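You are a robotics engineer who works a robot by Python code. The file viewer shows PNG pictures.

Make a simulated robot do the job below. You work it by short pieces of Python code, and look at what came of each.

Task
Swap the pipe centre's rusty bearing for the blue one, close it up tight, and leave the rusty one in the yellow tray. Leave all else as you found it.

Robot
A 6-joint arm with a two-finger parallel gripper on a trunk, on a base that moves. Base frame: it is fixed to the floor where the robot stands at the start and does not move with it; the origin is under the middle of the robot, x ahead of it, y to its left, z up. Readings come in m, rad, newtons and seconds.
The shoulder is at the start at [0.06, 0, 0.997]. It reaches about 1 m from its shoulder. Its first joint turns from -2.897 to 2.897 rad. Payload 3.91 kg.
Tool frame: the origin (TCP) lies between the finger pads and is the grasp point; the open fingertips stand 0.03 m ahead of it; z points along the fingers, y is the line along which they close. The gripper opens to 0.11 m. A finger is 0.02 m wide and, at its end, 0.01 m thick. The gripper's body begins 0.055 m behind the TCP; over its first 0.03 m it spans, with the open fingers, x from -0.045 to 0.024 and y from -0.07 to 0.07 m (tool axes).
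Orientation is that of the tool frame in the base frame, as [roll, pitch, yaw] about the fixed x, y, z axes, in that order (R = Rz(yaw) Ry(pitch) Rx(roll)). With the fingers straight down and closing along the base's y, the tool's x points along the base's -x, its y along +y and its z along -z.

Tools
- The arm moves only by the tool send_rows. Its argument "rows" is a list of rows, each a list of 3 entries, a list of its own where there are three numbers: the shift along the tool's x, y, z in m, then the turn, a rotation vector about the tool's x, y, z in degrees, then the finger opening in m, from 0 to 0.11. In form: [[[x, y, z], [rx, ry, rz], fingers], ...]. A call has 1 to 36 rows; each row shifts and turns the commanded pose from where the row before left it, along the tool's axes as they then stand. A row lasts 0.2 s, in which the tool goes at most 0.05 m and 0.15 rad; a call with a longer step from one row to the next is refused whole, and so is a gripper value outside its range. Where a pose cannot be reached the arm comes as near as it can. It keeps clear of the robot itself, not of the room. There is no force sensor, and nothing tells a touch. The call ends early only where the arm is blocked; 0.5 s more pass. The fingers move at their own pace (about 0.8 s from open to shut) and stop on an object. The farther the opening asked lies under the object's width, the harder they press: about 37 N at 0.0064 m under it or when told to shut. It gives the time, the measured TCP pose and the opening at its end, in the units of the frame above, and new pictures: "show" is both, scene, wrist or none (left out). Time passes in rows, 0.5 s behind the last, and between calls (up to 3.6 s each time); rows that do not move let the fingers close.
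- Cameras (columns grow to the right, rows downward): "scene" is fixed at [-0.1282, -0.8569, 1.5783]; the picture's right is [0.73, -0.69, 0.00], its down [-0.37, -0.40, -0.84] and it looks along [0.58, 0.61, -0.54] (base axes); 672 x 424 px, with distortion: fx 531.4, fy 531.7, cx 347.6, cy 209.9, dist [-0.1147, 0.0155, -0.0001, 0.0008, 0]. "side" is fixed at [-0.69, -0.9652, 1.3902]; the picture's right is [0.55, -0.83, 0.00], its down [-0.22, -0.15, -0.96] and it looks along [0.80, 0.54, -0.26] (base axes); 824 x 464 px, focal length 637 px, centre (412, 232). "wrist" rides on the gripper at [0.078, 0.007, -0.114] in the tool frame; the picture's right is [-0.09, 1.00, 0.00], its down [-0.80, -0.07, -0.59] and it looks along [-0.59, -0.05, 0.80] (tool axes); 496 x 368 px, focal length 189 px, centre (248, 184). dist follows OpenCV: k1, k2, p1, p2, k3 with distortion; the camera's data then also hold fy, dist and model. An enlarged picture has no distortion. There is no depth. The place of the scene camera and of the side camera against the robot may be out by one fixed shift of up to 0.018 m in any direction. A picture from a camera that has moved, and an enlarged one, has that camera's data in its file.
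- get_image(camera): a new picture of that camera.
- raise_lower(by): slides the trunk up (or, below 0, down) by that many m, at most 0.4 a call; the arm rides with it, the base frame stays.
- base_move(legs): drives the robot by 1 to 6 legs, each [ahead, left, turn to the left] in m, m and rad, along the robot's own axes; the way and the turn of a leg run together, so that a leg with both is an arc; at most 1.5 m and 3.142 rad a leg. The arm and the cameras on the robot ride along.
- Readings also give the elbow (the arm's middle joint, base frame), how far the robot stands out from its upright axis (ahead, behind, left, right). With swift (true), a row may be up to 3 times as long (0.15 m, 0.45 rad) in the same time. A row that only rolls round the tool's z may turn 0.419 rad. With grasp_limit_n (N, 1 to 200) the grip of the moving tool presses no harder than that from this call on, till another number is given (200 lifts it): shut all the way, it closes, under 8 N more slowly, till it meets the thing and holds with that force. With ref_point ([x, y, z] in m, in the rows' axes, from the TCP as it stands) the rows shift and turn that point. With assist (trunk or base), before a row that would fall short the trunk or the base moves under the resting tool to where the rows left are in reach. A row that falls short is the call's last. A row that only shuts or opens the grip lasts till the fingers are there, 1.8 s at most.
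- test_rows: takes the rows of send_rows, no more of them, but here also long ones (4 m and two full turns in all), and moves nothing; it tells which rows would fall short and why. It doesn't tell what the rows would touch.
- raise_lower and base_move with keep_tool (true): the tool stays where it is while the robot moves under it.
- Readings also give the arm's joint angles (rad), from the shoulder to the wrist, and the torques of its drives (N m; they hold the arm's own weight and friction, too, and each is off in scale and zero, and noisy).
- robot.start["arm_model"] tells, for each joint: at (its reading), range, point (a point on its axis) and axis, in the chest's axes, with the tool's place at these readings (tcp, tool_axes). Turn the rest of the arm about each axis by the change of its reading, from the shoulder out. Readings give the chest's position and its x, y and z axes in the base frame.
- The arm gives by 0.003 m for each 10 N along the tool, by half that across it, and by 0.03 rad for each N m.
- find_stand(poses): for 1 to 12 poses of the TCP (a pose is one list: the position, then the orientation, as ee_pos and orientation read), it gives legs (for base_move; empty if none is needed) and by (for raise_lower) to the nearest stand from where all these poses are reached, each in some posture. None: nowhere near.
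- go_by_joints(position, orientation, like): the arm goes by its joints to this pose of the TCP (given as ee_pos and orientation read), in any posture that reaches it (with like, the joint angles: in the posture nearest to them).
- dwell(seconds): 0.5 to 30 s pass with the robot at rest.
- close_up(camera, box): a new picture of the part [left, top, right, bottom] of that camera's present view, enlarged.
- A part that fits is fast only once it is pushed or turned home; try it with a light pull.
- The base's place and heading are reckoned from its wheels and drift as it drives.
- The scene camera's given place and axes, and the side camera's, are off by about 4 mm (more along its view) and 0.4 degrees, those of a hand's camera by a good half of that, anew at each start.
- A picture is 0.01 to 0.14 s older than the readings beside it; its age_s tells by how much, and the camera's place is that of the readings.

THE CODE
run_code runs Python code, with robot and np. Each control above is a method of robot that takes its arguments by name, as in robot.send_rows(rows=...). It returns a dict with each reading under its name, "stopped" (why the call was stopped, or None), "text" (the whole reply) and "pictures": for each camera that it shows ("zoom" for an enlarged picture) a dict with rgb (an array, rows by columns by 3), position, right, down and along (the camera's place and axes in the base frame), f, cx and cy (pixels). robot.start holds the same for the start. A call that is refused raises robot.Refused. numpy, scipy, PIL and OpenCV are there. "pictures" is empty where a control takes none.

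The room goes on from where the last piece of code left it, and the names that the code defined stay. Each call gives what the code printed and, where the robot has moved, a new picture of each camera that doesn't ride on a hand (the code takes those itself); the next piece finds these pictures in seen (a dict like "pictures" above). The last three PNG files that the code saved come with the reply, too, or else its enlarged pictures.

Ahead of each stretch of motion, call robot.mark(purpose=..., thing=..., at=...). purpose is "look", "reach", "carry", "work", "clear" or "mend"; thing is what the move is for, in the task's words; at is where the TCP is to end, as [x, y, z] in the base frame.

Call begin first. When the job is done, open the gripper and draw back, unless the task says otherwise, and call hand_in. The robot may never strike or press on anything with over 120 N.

Request:
begin()

```text
The code runs in /workdir/runs/start0.
time: 0.0
ee_pos: [0.4621, 0.1991, 1.0918]
orientation: [3.141, 0.0, 3.141]
grip_width: 0.11
joint angles: [-0.604, 0.349, 0.0, 1.421, 0.0, 1.372, 0.604]
joint torques: [0.53, -16.09, 0.25, -8.73, -0.99, 0.04, 0.26]
elbow: [0.1406, 0.056, 1.4161]
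trunk travel left (down, up): [-0.412, 0.128]
robot x, y, heading: [0.0059, 0.0051, 0.001]
stands out: [0.512, 0.28, 0.303, 0.28]
chest position: [0.0007, 0.0014, 0.9968]
chest axes: [[1.0, 0.0, -0.0006], [0.0, 1.0, -0.0006], [0.0006, 0.0006, 1.0]]
at 0 s; pictures: scene, side
```

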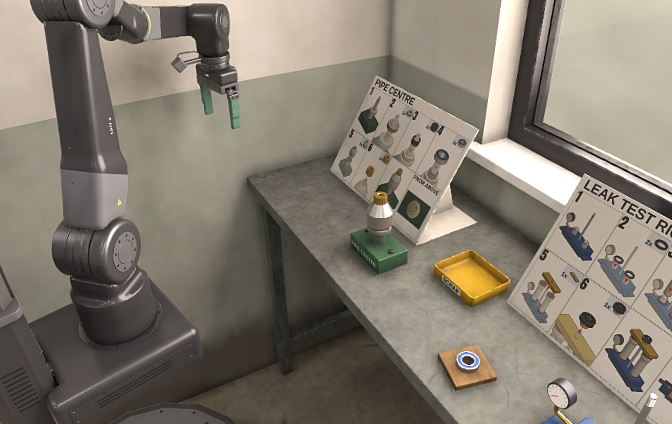

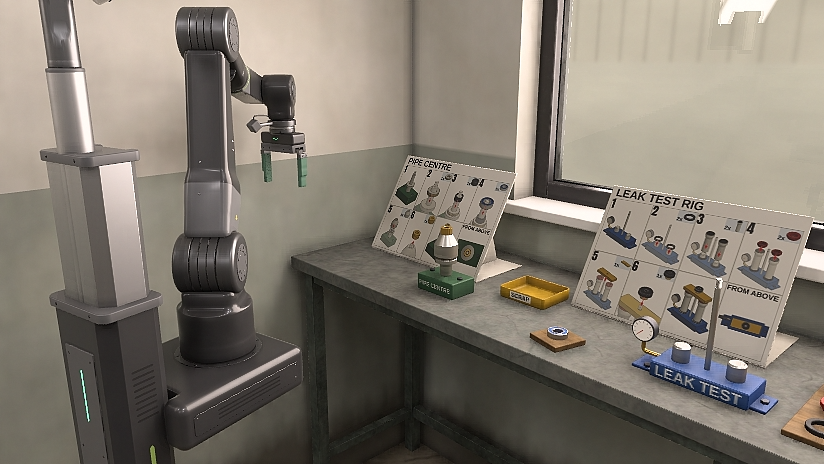

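```python
from PIL import Image
import cv2
print(robot.start.keys())
print(robot.start['arm_model'])
def cu(cam, box, name):
    r = robot.close_up(camera=cam, box=box)
    p = r['pictures']['zoom']
    Image.fromarray(p['rgb']).save(name)
    print({k:v for k,v in p.items() if k!='rgb'}, p['rgb'].shape)
    return p
a=cu('scene',[325,70,485,250],'a.png')
b=cu('side',[365,150,525,290],'b.png')
c=cu('scene',[335,180,425,280],'c.png')
```

```text
dict_keys(['stopped', 'text', 'time', 'ee_pos', 'orientation', 'grip_width', 'joint angles', 'joint torques', 'elbow', 'trunk travel left (down, up)', 'robot x, y, heading', 'stands out', 'chest position', 'chest axes', 'pictures', 'arm_model'])
{'at': [-0.60423, 0.34889, 0.0, 1.42017, -0.00017, 1.37235, 0.60423], 'range': [[-2.86234, 2.86234], [-1.46608, 2.05949], [0.0, 0.0], [0.03491, 2.6529], [-2.86234, 2.86234], [-2.00713, 2.00713], [-3.00197, 3.00197]], 'point': [[0.0595, -0.0005, -0.1798], [0.0594, -0.0006, 0.0002], [0.0956, 0.0243, 0.1214], [0.1415, 0.0559, 0.4214], [0.2263, 0.1145, 0.3498], [0.4609, 0.1973, 0.3017], [0.4609, 0.1974, 0.2317]], 'axis': [[0.0006, 0.0006, -1.0], [-0.5681, 0.823, 0.0002], [0.0, 0.0, 0.0], [-0.5681, 0.823, 0.0002], [0.8069, 0.5571, -0.1962], [-0.5681, 0.8229, 0.0001], [0.0007, 0.0006, -1.0]], 'slides': [False, False, False, False, False, False, False], 'tcp': [0.461, 0.1974, 0.0967], 'tool_axes': [[-1.0, 0.0, -0.0007], [0.0, 1.0, 0.0006], [0.0007, 0.0006, -1.0]]}
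{'position': array([-0.1282, -0.8569,  1.5783]), 'right': array([ 0.7264, -0.6872,  0.    ]), 'down': array([-0.3741, -0.3955, -0.8388]), 'along': array([ 0.5765,  0.6094, -0.5444]), 'f': 1231.0, 'cx': 200.8, 'cy': 328.7, 'age_s': 0.074} (422, 672, 3)
{'position': array([-0.69  , -0.9652,  1.3902]), 'right': array([ 0.5548, -0.832 ,  0.    ]), 'down': array([-0.2196, -0.1464, -0.9645]), 'along': array([ 0.8025,  0.5352, -0.2639]), 'f': 2112.6, 'cx': 302.6, 'cy': 271.8, 'age_s': 0.115} (464, 824, 3)
{'position': array([-0.1282, -0.8569,  1.5783]), 'right': array([ 0.7264, -0.6872,  0.    ]), 'down': array([-0.3741, -0.3955, -0.8388]), 'along': array([ 0.5765,  0.6094, -0.5444]), 'f': 2238.2, 'cx': 198.9, 'cy': 126.0, 'age_s': 0.074} (422, 672, 3)
at 0 s; pictures: a.png, b.png, c.png
```

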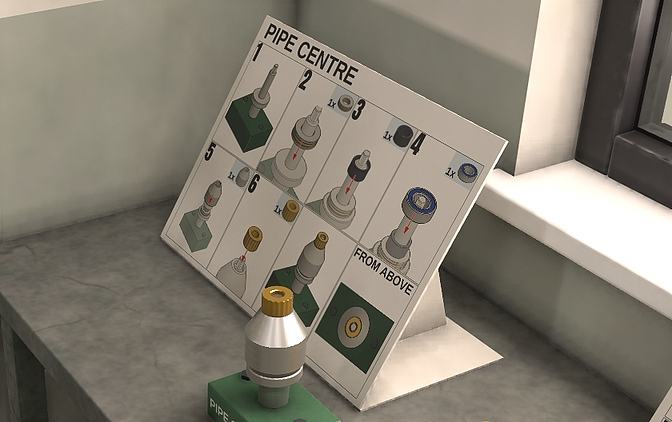

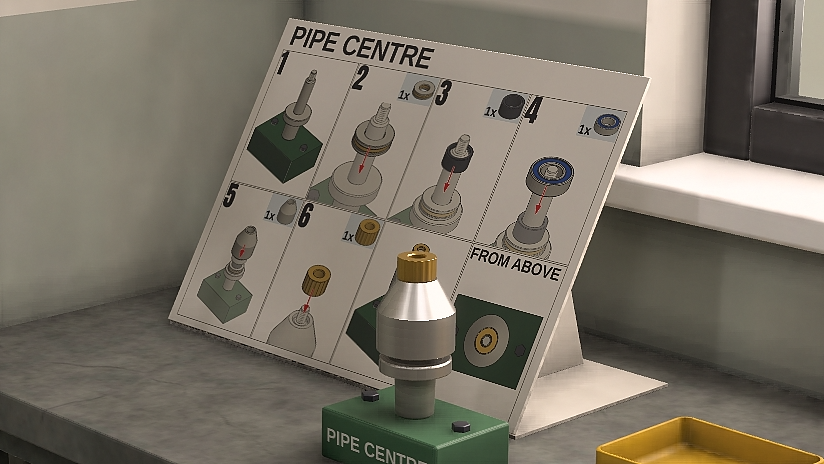

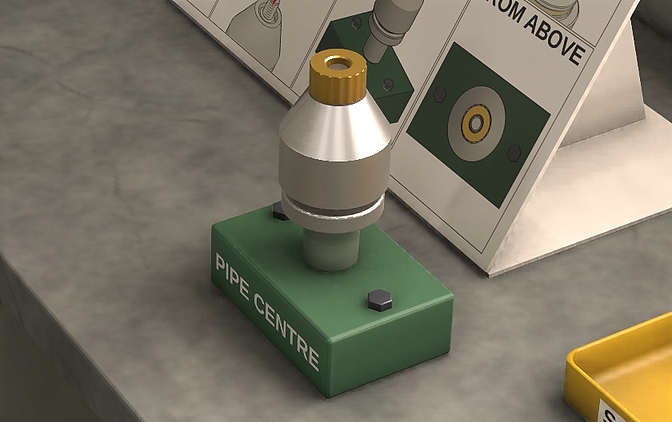

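```python
a=cu('side',[385,160,460,210],'a.png')
b=cu('side',[440,170,520,235],'b.png')
c=cu('side',[372,200,452,265],'c.png')
```

```text
{'position': array([-0.69  , -0.9652,  1.3902]), 'right': array([ 0.5548, -0.832 ,  0.    ]), 'down': array([-0.2196, -0.1464, -0.9645]), 'along': array([ 0.8025,  0.5352, -0.2639]), 'f': 5915.2, 'cx': 314.6, 'cy': 668.2, 'age_s': 0.115} (464, 824, 3)
{'position': array([-0.69  , -0.9652,  1.3902]), 'right': array([ 0.5548, -0.832 ,  0.    ]), 'down': array([-0.2196, -0.1464, -0.9645]), 'along': array([ 0.8025,  0.5352, -0.2639]), 'f': 4550.2, 'cx': -73.4, 'cy': 442.6, 'age_s': 0.115} (464, 824, 3)
{'position': array([-0.69  , -0.9652,  1.3902]), 'right': array([ 0.5548, -0.832 ,  0.    ]), 'down': array([-0.2196, -0.1464, -0.9645]), 'along': array([ 0.8025,  0.5352, -0.2639]), 'f': 4550.2, 'cx': 412.0, 'cy': 228.4, 'age_s': 0.115} (464, 824, 3)
at 0 s; pictures: a.png, b.png, c.png
```

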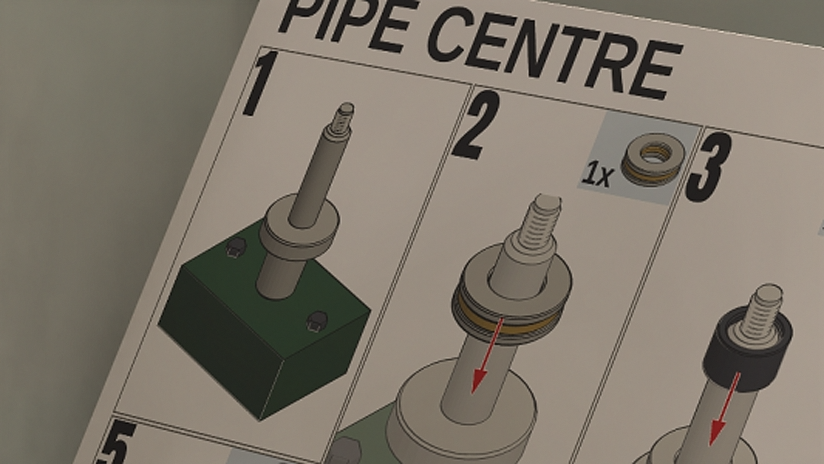

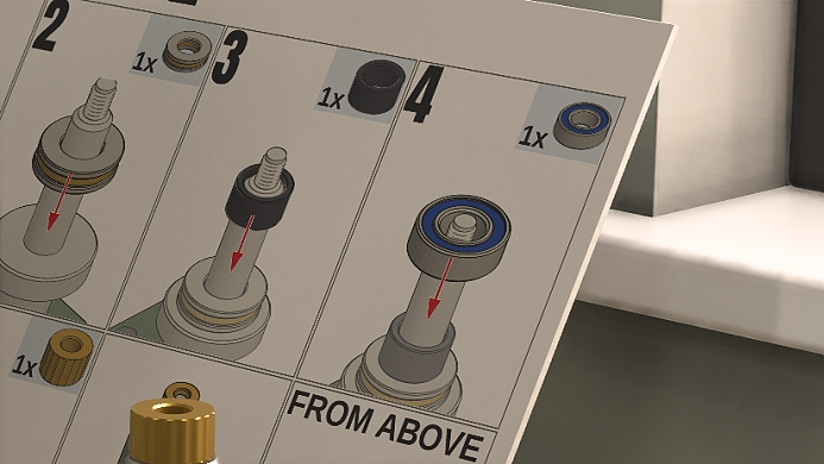

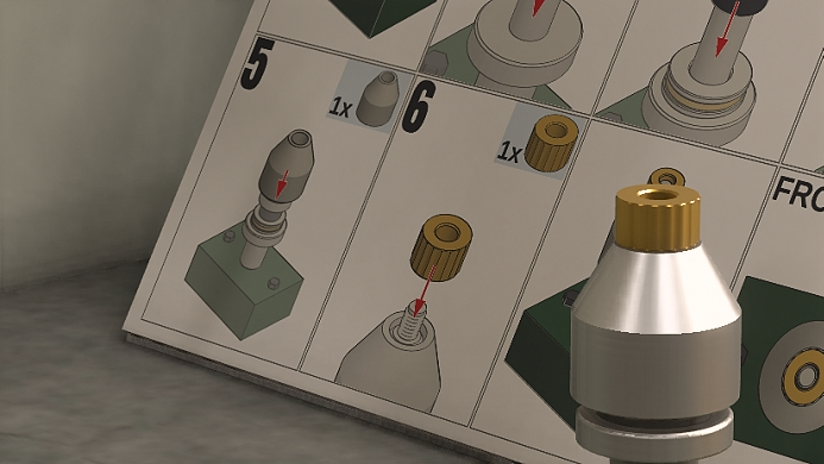

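```python
a=cu('scene',[420,325,520,400],'a.png')
b=cu('side',[405,215,490,305],'b.png')
c=cu('side',[495,265,605,360],'c.png')
```

```text
{'position': array([-0.1282, -0.8569,  1.5783]), 'right': array([ 0.7264, -0.6872,  0.    ]), 'down': array([-0.3741, -0.3955, -0.8388]), 'along': array([ 0.5765,  0.6094, -0.5444]), 'f': 2831.3, 'cx': -330.1, 'cy': -617.8, 'age_s': 0.074} (422, 672, 3)
{'position': array([-0.69  , -0.9652,  1.3902]), 'right': array([ 0.5548, -0.832 ,  0.    ]), 'down': array([-0.2196, -0.1464, -0.9645]), 'along': array([ 0.8025,  0.5352, -0.2639]), 'f': 3286.2, 'cx': 229.0, 'cy': 87.6, 'age_s': 0.115} (464, 824, 3)
{'position': array([-0.69  , -0.9652,  1.3902]), 'right': array([ 0.5548, -0.832 ,  0.    ]), 'down': array([-0.2196, -0.1464, -0.9645]), 'along': array([ 0.8025,  0.5352, -0.2639]), 'f': 3113.3, 'cx': -262.0, 'cy': -161.2, 'age_s': 0.115} (464, 824, 3)
at 0 s; pictures: a.png, b.png, c.png
```

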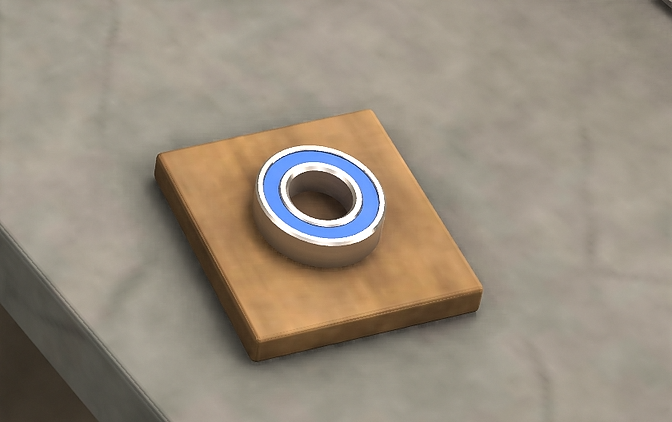

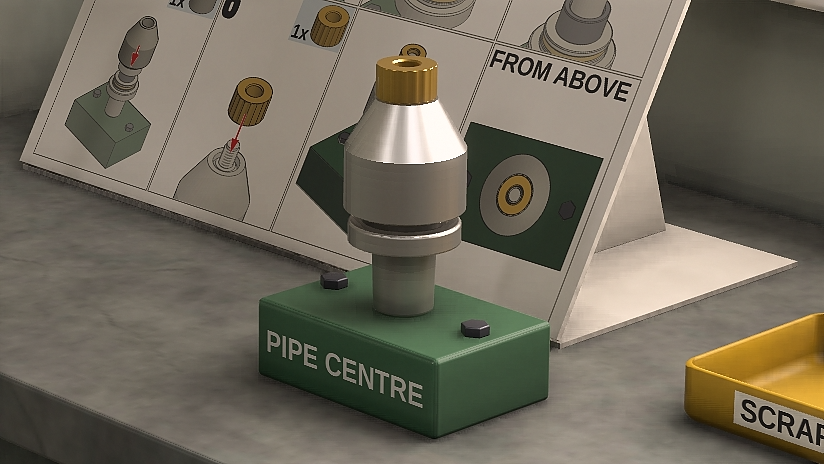

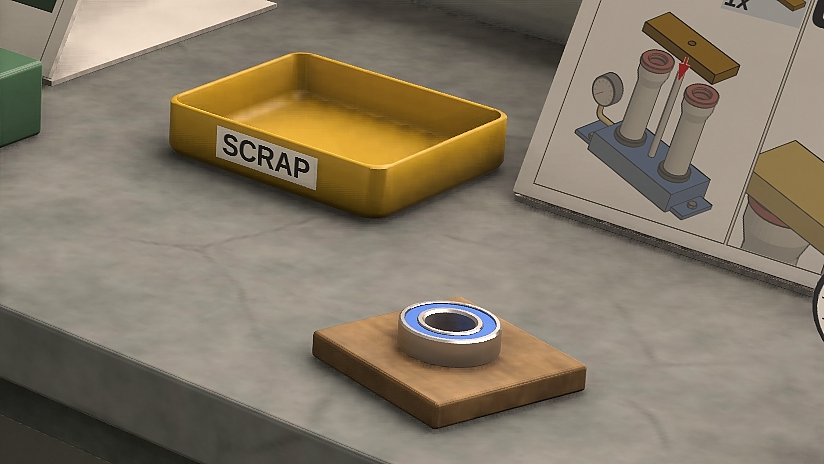

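```python
from scipy.spatial.transform import Rotation as Rot
np.set_printoptions(precision=4, suppress=True, linewidth=150)
def ray(p,u,v):
    d = np.array(p['along'])+ (u-p['cx'])/p['f']*np.array(p['right']) + (v-p['cy'])/p['f']*np.array(p['down'])
    return np.array(p['position']), d/np.linalg.norm(d)
def tri(*rs):
    A=np.zeros((3,3));b=np.zeros(3)
    for o,d in rs:
        M=np.eye(3)-np.outer(d,d);A+=M;b+=M@o
    x=np.linalg.solve(A,b)
    return x,[round(float(np.linalg.norm((np.eye(3)-np.outer(d,d))@(x-o))),4) for o,d in rs]
def proj(p,X):
    d=np.array(X)-np.array(p['position'])
    z=d@np.array(p['along'])
    return np.array([p['cx']+p['f']*(d@np.array(p['right']))/z, p['cy']+p['f']*(d@np.array(p['down']))/z])
def onz(p,u,v,z):
    o,d=ray(p,u,v); return o+d*(z-o[2])/d[2]
def cam(base,f,cx,cy):
    q={k:base[k] for k in ['position','right','down','along']}; q.update(f=f,cx=cx,cy=cy); return q
SC=a; SI=b
s1=cam(SC,2238.2,198.9,126.0); d1=cam(SI,3286.2,229.0,87.6)
s2=a; d2=c
print('nut top',tri(ray(s1,338,63),ray(d1,406.5,63)))
print('base corner top front',tri(ray(s1,329,341),ray(d1,436,360)))
print('base corner bot front',tri(ray(s1,329,397),ray(d1,436,437)))
print('base corner top left',tri(ray(s1,211,226),ray(d1,260,299)))
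print('base corner top right',tri(ray(s1,454,295),ray(d1,550,323)))
print('base corner bot right',tri(ray(s1,450,350),ray(d1,547,398)))
print('bolt',tri(ray(s1,379.5,297),ray(d1,475,326)))
print('blue top',tri(ray(s2,321,194),ray(d2,450,321)))
print('wood top front',tri(ray(s2,258,343),ray(d2,438,405)))
print('wood bot front',tri(ray(s2,257,362),ray(d2,438,428)))
print('wood top left',tri(ray(s2,158,154),ray(d2,313,333)))
print('wood top right',tri(ray(s2,483,290),ray(d2,586,367)))
g1=cu('scene',[165,40,265,140],'a.png')
g2=cu('side',[240,110,330,200],'b.png')
r=robot.get_image(camera='wrist'); w0=r['pictures']['wrist']; Image.fromarray(w0['rgb']).resize((992,736),Image.LANCZOS).save('c.png')
print({k:v for k,v in w0.items() if k!='rgb'})
print(r['text'])
```

```text
nut top (array([ 0.5689, -0.2218,  1.0036]), [0.0019, 0.0019])
base corner top front (array([ 0.52 , -0.268,  0.883]), [0.002, 0.002])
base corner bot front (array([ 0.5227, -0.2672,  0.8449]), [0.002, 0.002])
base corner top left (array([ 0.544 , -0.1579,  0.8841]), [0.0019, 0.0019])
base corner top right (array([ 0.5941, -0.2858,  0.8824]), [0.0023, 0.0023])
base corner bot right (array([ 0.5967, -0.2839,  0.8441]), [0.0023, 0.0023])
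bolt (array([ 0.561 , -0.2644,  0.8866]), [0.0024, 0.0024])
blue top (array([ 0.4513, -0.5518,  0.8636]), [0.0025, 0.0025])
wood top front (array([ 0.3984, -0.5681,  0.8516]), [0.0026, 0.0026])
wood bot front (array([ 0.4   , -0.5681,  0.841 ]), [0.0027, 0.0027])
wood top left (array([ 0.4364, -0.4989,  0.8507]), [0.0024, 0.0024])
wood top right (array([ 0.4674, -0.6042,  0.8503]), [0.0025, 0.0025])
{'position': array([-0.1282, -0.8569,  1.5783]), 'right': array([ 0.7264, -0.6872,  0.    ]), 'down': array([-0.3741, -0.3955, -0.8388]), 'along': array([ 0.5765,  0.6094, -0.5444]), 'f': 2153.8, 'cx': 884.4, 'cy': 706.7, 'age_s': 0.074} (422, 672, 3)
{'position': array([-0.69  , -0.9652,  1.3902]), 'right': array([ 0.5548, -0.832 ,  0.    ]), 'down': array([-0.2196, -0.1464, -0.9645]), 'along': array([ 0.8025,  0.5352, -0.2639]), 'f': 3286.2, 'cx': 1066.8, 'cy': 629.0, 'age_s': 0.115} (464, 824, 3)
{'position': array([0.3844, 0.2057, 1.206 ]), 'right': array([0.0872, 0.9962, 0.0003]), 'down': array([ 0.8016, -0.0704,  0.5937]), 'along': array([ 0.5915, -0.0516, -0.8047]), 'f': 189.4, 'cx': 248.0, 'cy': 184.0, 'age_s': 0.054}
taken
at 0 s; pictures: a.png, b.png, c.png
```

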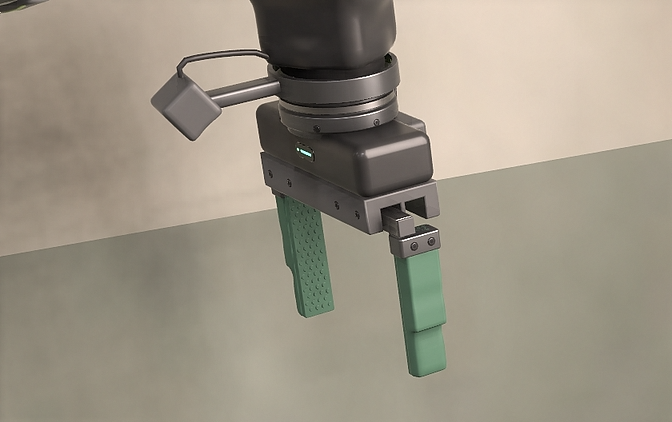

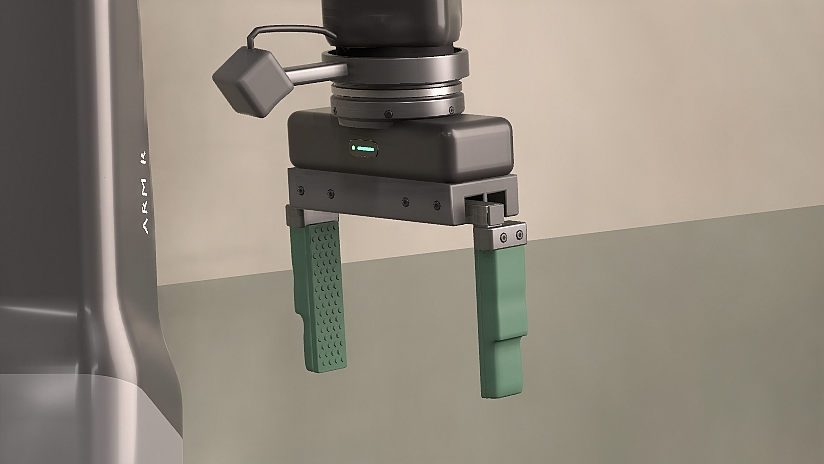

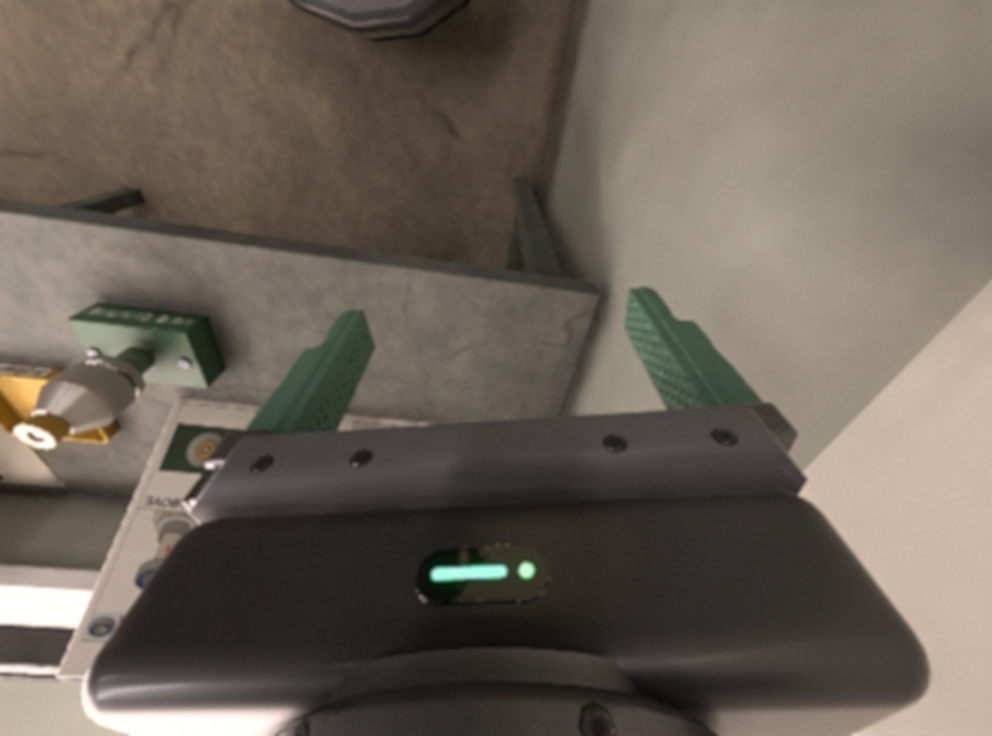

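```python
for nm,X,p1,p2 in [('near',[0.4621,0.1341,1.0618],(431,375),(508,395.5)),('far',[0.4621,0.2541,1.0618],(319,314),(332.5,370.5))]:
    x,e=tri(ray(g1,*p1),ray(g2,*p2)); print(nm,x,e,x-np.array(X), proj(g1,X),proj(g2,X))
print(proj(w0,[0.5689,-0.2218,1.0036])*2, proj(w0,[0.544,-0.1579,0.8841])*2, proj(w0,[0.52,-0.268,0.883])*2)
for X in ([0.4621-0.01,0.1441,1.0618],[0.4621+0.01,0.1441,1.0618],[0.4621-0.01,0.2541,1.0618],[0.4621+0.01,0.2541,1.0618]): print(proj(w0,X)*2)
w1=cu('wrist',[0,130,130,230],'c.png')
g3=cu('scene',[193,92,253,135],'a.png')
g4=cu('side',[255,155,320,195],'b.png')
```

```text
near [0.444  0.1117 1.0844] [0.0004, 0.0004] [-0.0181 -0.0224  0.0226] [441.0904 391.1515] [500.9441 429.3161]
far [0.4449 0.2303 1.0839] [0.0006, 0.0006] [-0.0172 -0.0238  0.0221] [329.2777 330.2028] [325.5903 402.3251]
[-31.951  442.4898] [141.4225 329.7542] [ 17.8638 316.3394]
[363.9803 303.7652]
[376.97  343.702]
[629.3731 282.2915]
[623.8284 325.1345]
{'position': array([0.3844, 0.2057, 1.206 ]), 'right': array([0.0872, 0.9962, 0.0003]), 'down': array([ 0.8016, -0.0704,  0.5937]), 'along': array([ 0.5915, -0.0516, -0.8047]), 'f': 697.1, 'cx': 912.6, 'cy': 198.7, 'age_s': 0.054} (368, 496, 3)
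{'position': array([-0.1282, -0.8569,  1.5783]), 'right': array([ 0.7264, -0.6872,  0.    ]), 'down': array([-0.3741, -0.3955, -0.8388]), 'along': array([ 0.5765,  0.6094, -0.5444]), 'f': 5053.0, 'cx': 1535.5, 'cy': 1138.8, 'age_s': 0.074} (422, 672, 3)
{'position': array([-0.69  , -0.9652,  1.3902]), 'right': array([ 0.5548, -0.832 ,  0.    ]), 'down': array([-0.2196, -0.1464, -0.9645]), 'along': array([ 0.8025,  0.5352, -0.2639]), 'f': 7394.0, 'cx': 1856.2, 'cy': 893.2, 'age_s': 0.115} (464, 824, 3)
at 0 s; pictures: c.png, a.png, b.png
```

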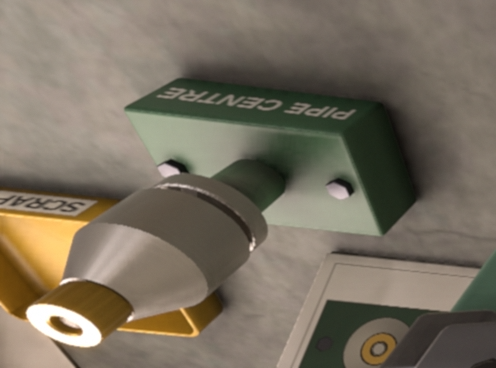

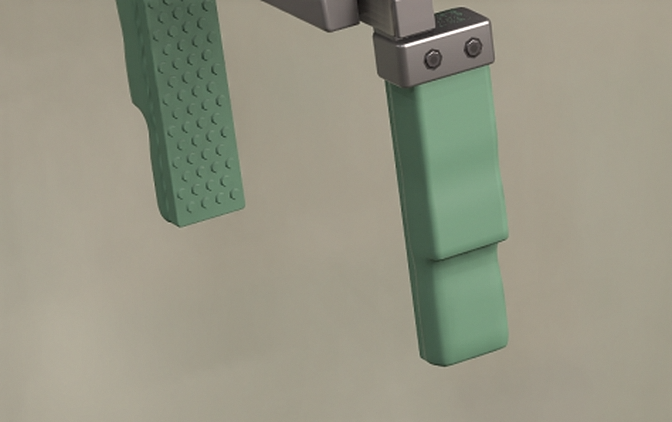

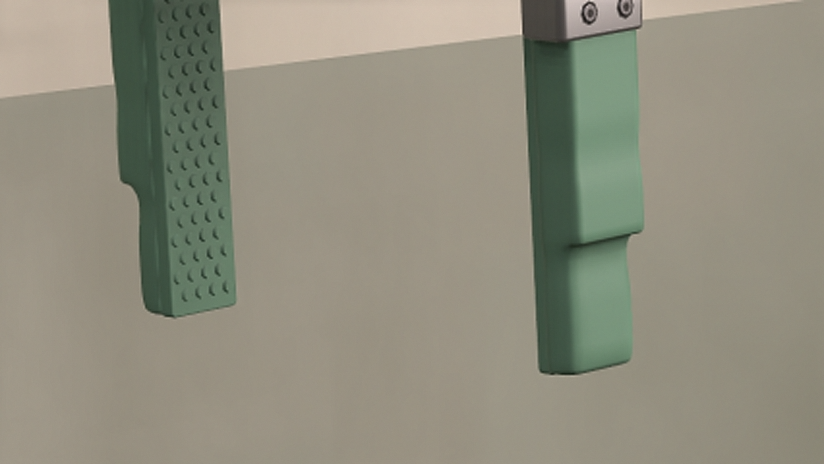

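```python
w2=cu('wrist',[240,110,350,192],'a.png')
s3=cu('scene',[230,140,340,210],'b.png')
d3=cu('side',[280,225,390,287],'c.png')
```

```text
{'position': array([0.3844, 0.2057, 1.206 ]), 'right': array([0.0872, 0.9962, 0.0003]), 'down': array([ 0.8016, -0.0704,  0.5937]), 'along': array([ 0.5915, -0.0516, -0.8047]), 'f': 850.2, 'cx': 37.1, 'cy': 332.1, 'age_s': 0.054} (368, 496, 3)
{'position': array([-0.1282, -0.8569,  1.5783]), 'right': array([ 0.7264, -0.6872,  0.    ]), 'down': array([-0.3741, -0.3955, -0.8388]), 'along': array([ 0.5765,  0.6094, -0.5444]), 'f': 3182.9, 'cx': 713.9, 'cy': 421.7, 'age_s': 0.074} (422, 672, 3)
{'position': array([-0.69  , -0.9652,  1.3902]), 'right': array([ 0.5548, -0.832 ,  0.    ]), 'down': array([-0.2196, -0.1464, -0.9645]), 'along': array([ 0.8025,  0.5352, -0.2639]), 'f': 4770.3, 'cx': 988.3, 'cy': 52.4, 'age_s': 0.115} (464, 824, 3)
at 0 s; pictures: a.png, b.png, c.png
```

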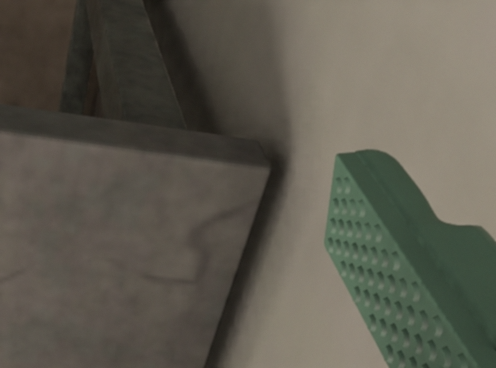

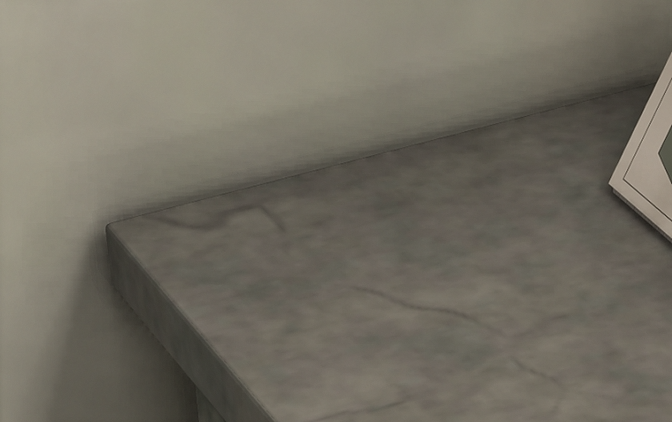

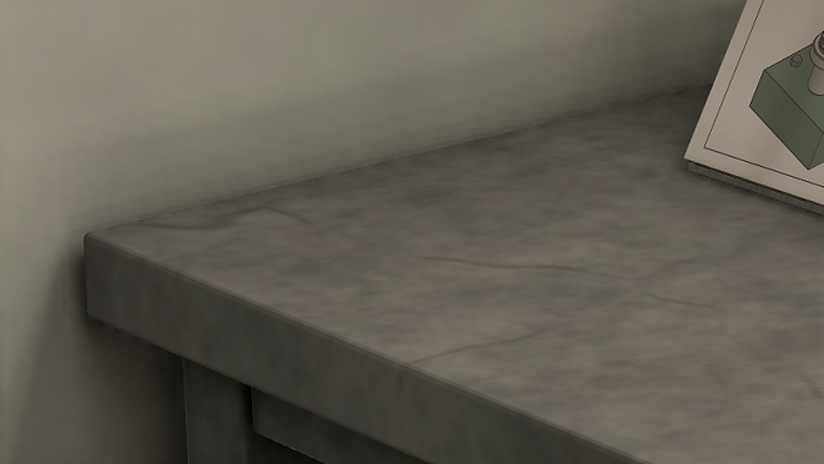

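```python
w3=cu('wrist',[140,135,223,197],'a.png')
s4=cu('scene',[400,215,540,320],'b.png')
d4=cu('side',[330,200,580,341],'c.png')
```

```text
{'position': array([0.3844, 0.2057, 1.206 ]), 'right': array([0.0872, 0.9962, 0.0003]), 'down': array([ 0.8016, -0.0704,  0.5937]), 'along': array([ 0.5915, -0.0516, -0.8047]), 'f': 1124.4, 'cx': 642.7, 'cy': 290.8, 'age_s': 0.054} (368, 496, 3)
{'position': array([-0.1282, -0.8569,  1.5783]), 'right': array([ 0.7264, -0.6872,  0.    ]), 'down': array([-0.3741, -0.3955, -0.8388]), 'along': array([ 0.5765,  0.6094, -0.5444]), 'f': 2094.5, 'cx': -154.2, 'cy': -20.2, 'age_s': 0.074} (422, 672, 3)
{'position': array([-0.69  , -0.9652,  1.3902]), 'right': array([ 0.5548, -0.832 ,  0.    ]), 'down': array([-0.2196, -0.1464, -0.9645]), 'along': array([ 0.8025,  0.5352, -0.2639]), 'f': 2097.6, 'cx': 270.5, 'cy': 105.3, 'age_s': 0.115} (464, 824, 3)
at 0 s; pictures: a.png, b.png, c.png
```

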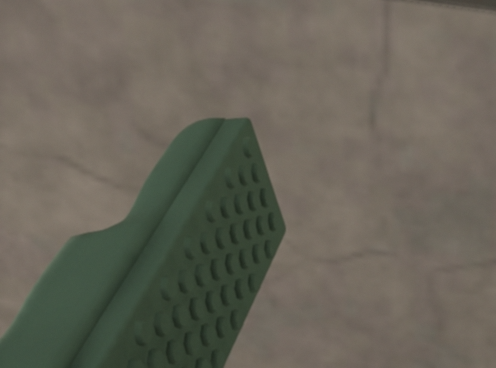

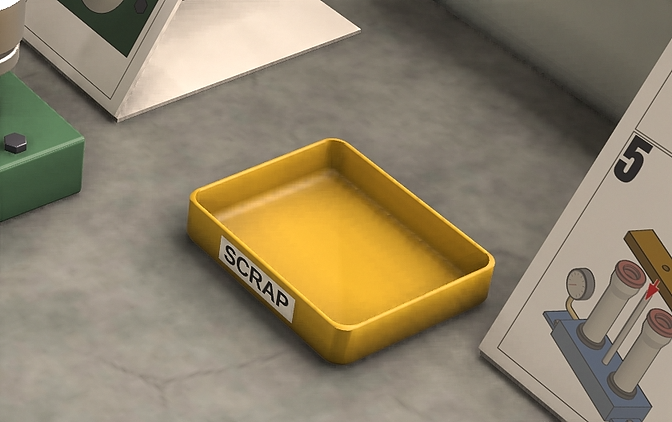

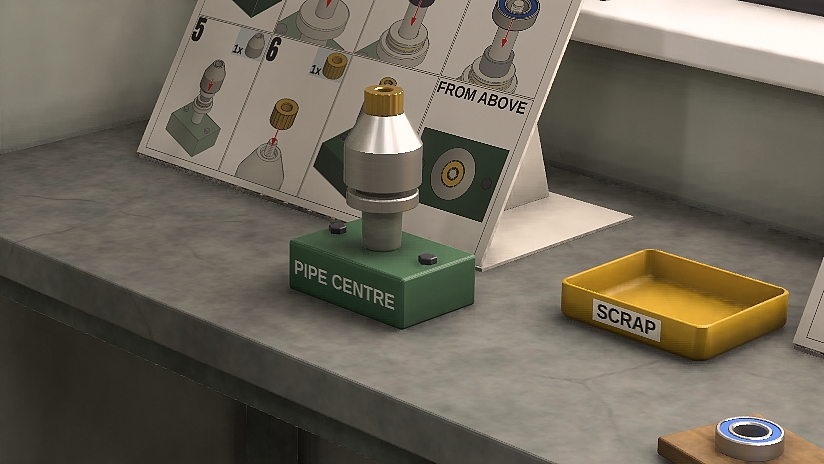

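```python
from scipy.optimize import least_squares
def Rof(r): return Rot.from_euler('xyz', r['orientation']).as_matrix()
st=robot.start
P0=np.array(st['ee_pos']); R0=Rof(st)
def tag(p,kind,P=None,R=None):
    q={k:(np.array(p[k]) if k in('position','right','down','along') else p[k]) for k in ['position','right','down','along','f','cx','cy']}
    q['kind']=kind; q['P']=P; q['R']=R
    if 'rgb' in p: q['rgb']=p['rgb']
    return q
def corr(p,c):
    k=p['kind']; q=dict(p)
    M=np.array([p['right'],p['down'],p['along']]).T
    if k=='scene': dp=c[0:3]+c[3:6]; rv=c[6:9]
    elif k=='side': dp=c[0:3]+c[9:12]; rv=c[12:15]
    else: dp=M@c[15:18]; rv=c[18:21]
    M2=M@Rot.from_rotvec(rv).as_matrix()
    q['position']=p['position']+dp; q['right'],q['down'],q['along']=M2.T
    return q
sig=np.array([0.009]*3+[0.003]*3+[0.005]*3+[0.003]*3+[0.005]*3+[0.002]*3+[0.003]*3)
S1=tag(s1,'scene');S2=tag(s2,'scene');S3=tag(s3,'scene');S4=tag(s4,'scene');G3=tag(g3,'scene');G1=tag(g1,'scene')
D1=tag(d1,'side');D2=tag(d2,'side');D3=tag(d3,'side');D4=tag(d4,'side');G4=tag(g4,'side');G2=tag(g2,'side')
W1=tag(w1,'wrist',P0,R0);W2=tag(w2,'wrist',P0,R0);W3=tag(w3,'wrist',P0,R0)
SA=tag(cam(SC,1231.0,200.8,328.7),'scene'); DA=tag(cam(SI,2112.6,302.6,271.8),'side')
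obs={
'nut':[(S1,338,63),(D1,406.5,63),(W1,64,324)],
'b_tf':[(S1,329,341),(D1,436,360),(W1,125,108)],
'b_bf':[(S1,329,397),(D1,436,437),(W1,178,79)],
'b_tl':[(S1,211,226),(D1,260,299),(W1,343,135)],
'b_bl':[(D1,260,374),(W1,380,102)],
'b_tr':[(S1,454,295),(D1,550,323)],
'b_br':[(S1,450,350),(D1,547,398)],
'bolt1':[(S1,379.5,297),(D1,475,326),(W1,170,168)],
'bolt2':[(D1,334,277),(W1,340,190)],
'blue':[(S2,321,194),(D2,450,321)],
'w_tf':[(S2,258,343),(D2,438,405)],
'w_bf':[(S2,257,362),(D2,438,428)],
'w_tl':[(S2,158,154),(D2,313,333)],
'w_tr':[(S2,483,290),(D2,586,367)],
'tab':[(S3,107,225),(D3,86,235),(W2,270,168)],
'crack':[(S3,262,206),(D3,272,209),(W2,200,243)],
'brd_bl':[(S3,610,185),(D3,684,157)],
'brd_br':[(S4,117,119),(D4,480,266),(W1,329,254)],
'foot':[(S4,360,30),(D4,633,215)],
'brd_tl':[(SA,268,15),(DA,291,18)],
'brd_tr':[(SA,508,142),(DA,650,77)],
'lk_bl':[(S4,479,349),(D2,514,191)],
'lab_tl':[(S4,221,236),(D2,217,126)],
'lab_br':[(S4,293,323),(D2,316,190)],
}
def tp(x,y,z,P=P0,R=R0): return P+R@np.array([x,y,z])
known=[(W2,336,154,tp(.0095,.055,.03)),(W2,325,243,tp(-.0095,.055,.03)),(W3,247,118,tp(.0095,-.055,.03)),(W3,286,230,tp(-.0095,-.055,.03)),
(G3,180,226,tp(.0095,.055,.03)),(G3,244,208,tp(-.0095,.055,.03)),(G4,174,317,tp(.0095,.055,.03)),(G4,236,304,tp(-.0095,.055,.03)),
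(G3,474,358,tp(0,-.065,.03)),(G4,605,368,tp(0,-.065,.03))]
def BA(obs,known,same=[],c0=None,verbose=True):
    names=list(obs)
    c0=np.zeros(21) if c0 is None else c0
    X0=np.array([tri(*[ray(corr(p,c0),u,v) for p,u,v in obs[n]])[0] for n in names])
    def res(x):
        c=x[:21];X=x[21:].reshape(-1,3); out=list(c/sig)
        for n,Xi in zip(names,X):
            for p,u,v in obs[n]:
                out+=list((proj(corr(p,c),Xi)-[u,v])/1.5)
        for p,u,v,Xk in known:
            dist=np.linalg.norm(Xk-p['position'])
            out+=list((proj(corr(p,c),Xk)-[u,v])/np.hypot(1.5,0.0006*p['f']/dist))
        for grp,s in same:
            zs=np.array([X[names.index(n)][2] for n in grp]); out+=list((zs-zs.mean())/s)
        return np.array(out)
    so=least_squares(res,np.r_[c0,X0.ravel()],x_scale=0.001,loss='soft_l1',f_scale=2)
    c=so.x[:21];X=dict(zip(names,so.x[21:].reshape(-1,3)))
    if verbose:
        print('cost',so.cost); print(c.reshape(-1,3))
        for n in names: print(n,X[n],[np.round(proj(corr(p,c),X[n])-[u,v],1).tolist() for p,u,v in obs[n]])
        print([np.round(proj(corr(p,c),Xk)-[u,v],1).tolist() for p,u,v,Xk in known])
    return c,X
same=[(['b_bf','b_bl','b_br','w_bf','tab','crack'],0.001),(['b_tf','b_tl','b_tr'],0.0007),(['w_tf','w_tl','w_tr'],0.0007),(['brd_tl','brd_tr'],0.001),(['brd_bl','brd_br','lk_bl'],0.001)]
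C,X=BA(obs,known,same)
```

```text
cost 66.09213808035723
[[ 0.0019 -0.0002 -0.0121]
 [ 0.0005 -0.002  -0.0025]
 [ 0.0025 -0.0002  0.0016]
 [-0.0003  0.002   0.0012]
 [-0.0042 -0.0028  0.0021]
 [ 0.0003 -0.0023  0.0006]
 [-0.0021 -0.0004  0.0008]]
nut [ 0.587  -0.2071  0.979 ] [[-0.2, 0.6], [-0.3, 0.3], [-0.1, 1.0]]
b_tf [ 0.5365 -0.2545  0.8568] [[0.2, -0.5], [-0.3, 0.7], [-0.3, 0.3]]
b_bf [ 0.5367 -0.2555  0.8197] [[-0.3, 0.9], [0.5, -0.2], [0.8, -0.3]]
b_tl [ 0.5632 -0.1409  0.8569] [[1.3, -0.8], [-0.3, 0.1], [0.2, -1.5]]
b_bl [ 0.5624 -0.142   0.8191] [[0.7, -0.2], [0.6, -1.1]]
b_tr [ 0.6111 -0.2732  0.8567] [[0.1, 0.4], [-0.2, -0.5]]
b_br [ 0.6129 -0.2717  0.8183] [[-0.1, 0.5], [0.0, -0.9]]
bolt1 [ 0.5755 -0.2526  0.8618] [[-0.4, 1.9], [-0.4, -0.5], [-0.1, 1.8]]
bolt2 [ 0.5986 -0.1609  0.8618] [[-0.1, 0.1], [-0.1, 0.1]]
blue [ 0.4619 -0.5457  0.8408] [[-0.0, -0.0], [0.0, 0.0]]
w_tf [ 0.4084 -0.5622  0.8284] [[0.5, -0.2], [-0.5, 0.9]]
w_bf [ 0.4092 -0.5625  0.8186] [[0.3, 0.2], [-0.5, -0.2]]
w_tl [ 0.4467 -0.4922  0.8279] [[-0.2, 0.2], [0.2, -0.5]]
w_tr [ 0.4773 -0.5991  0.828 ] [[-0.3, 0.1], [0.4, -0.4]]
tab [0.5764 0.305  0.8186] [[0.3, 0.1], [1.1, -0.6], [1.0, -1.6]]
crack [0.6418 0.2704 0.8177] [[-0.4, 0.4], [-3.0, 0.0], [-3.0, 38.4]]
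brd_bl [0.7724 0.1645 0.823 ] [[-0.8, -1.5], [0.7, 1.7]]
brd_br [ 0.6765 -0.2439  0.8221] [[-0.5, -1.8], [1.2, 0.6], [-0.3, -0.8]]
foot [ 0.8586 -0.2891  0.8216] [[-0.1, -0.1], [0.2, 0.1]]
brd_tl [0.9181 0.1271 1.0824] [[0.3, 0.1], [-0.2, 0.1]]
brd_tr [ 0.8196 -0.28    1.0823] [[-0.9, -0.5], [0.8, 0.2]]
lk_bl [ 0.6582 -0.5016  0.8225] [[0.1, 0.1], [-0.1, -0.1]]
lab_tl [ 0.6152 -0.3672  0.8408] [[0.2, 0.1], [-0.2, -0.1]]
lab_br [ 0.6035 -0.425   0.8243] [[-0.3, -0.2], [0.3, 0.1]]
[[0.3, -1.5], [-0.6, 0.4], [1.6, -1.5], [-0.3, -1.5], [-0.2, 1.0], [1.1, -0.9], [1.2, -0.3], [1.5, -0.9], [1.2, -0.5], [-3.2, 0.4]]
at 0 s; pictures: none, as the robot has not moved
```

```python
obs['crack']=obs['crack'][:2]
C,X=BA(obs,known,same,verbose=False)
print(X['nut'],X['blue'],X['tab'])
def overlay(p,circles,c=None,scale=2,pts=[],name=None):
    q=corr(p,C if c is None else c)
    im=cv2.resize(p['rgb'],None,fx=scale,fy=scale,interpolation=cv2.INTER_CUBIC).copy()
    for cc in circles:
        x,y,z,r=cc[:4]; col=cc[4] if len(cc)>4 else (255,0,0)
        t=np.linspace(0,2*np.pi,73)
        for a_ in t:
            u=(proj(q,[x+r*np.cos(a_),y+r*np.sin(a_),z])+0.0)*scale
            cv2.circle(im,(int(round(u[0])),int(round(u[1]))),1,col,-1)
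    for P_ in pts:
        u=proj(q,P_)*scale; cv2.drawMarker(im,(int(round(u[0])),int(round(u[1]))),(0,255,0),cv2.MARKER_CROSS,10,1)
    if name: Image.fromarray(im).save(name)
    return im
def zoom(camn,box,r=None):
    rr=robot.close_up(camera=camn,box=[int(v) for v in box]); p=rr['pictures']['zoom']
    return tag(p,camn,*( (np.array(r['ee_pos']),Rof(r)) if r is not None else (None,None)))
Dn=zoom('side',[380,218,516,295]); Sn=zoom('scene',[335,186,430,250])
Dn2=zoom('side',[415,218,480,272])
x,y,z=X['nut']
circ=[(x,y,z,0.014),(x,y,z-0.019,0.014),(x,y,z-0.043,0.029),(x,y,z-0.072,0.029),(x,y,z-0.079,0.0265),(x,y,z-0.087,0.0265)]
overlay(Dn2,circ,name='a.png',scale=2); overlay(Sn,circ,name='b.png',scale=2)
Db=zoom('side',[525,315,595,355])
x,y,z=X['blue']
overlay(Db,[(x,y,z,0.021),(x,y,z,0.01),(x,y,z-0.012,0.021)],name='c.png',scale=2);
```

```text
[ 0.5872 -0.2068  0.9793] [ 0.4618 -0.5455  0.8411] [0.5763 0.3044 0.8188]
at 0 s; pictures: a.png, b.png, c.png
```

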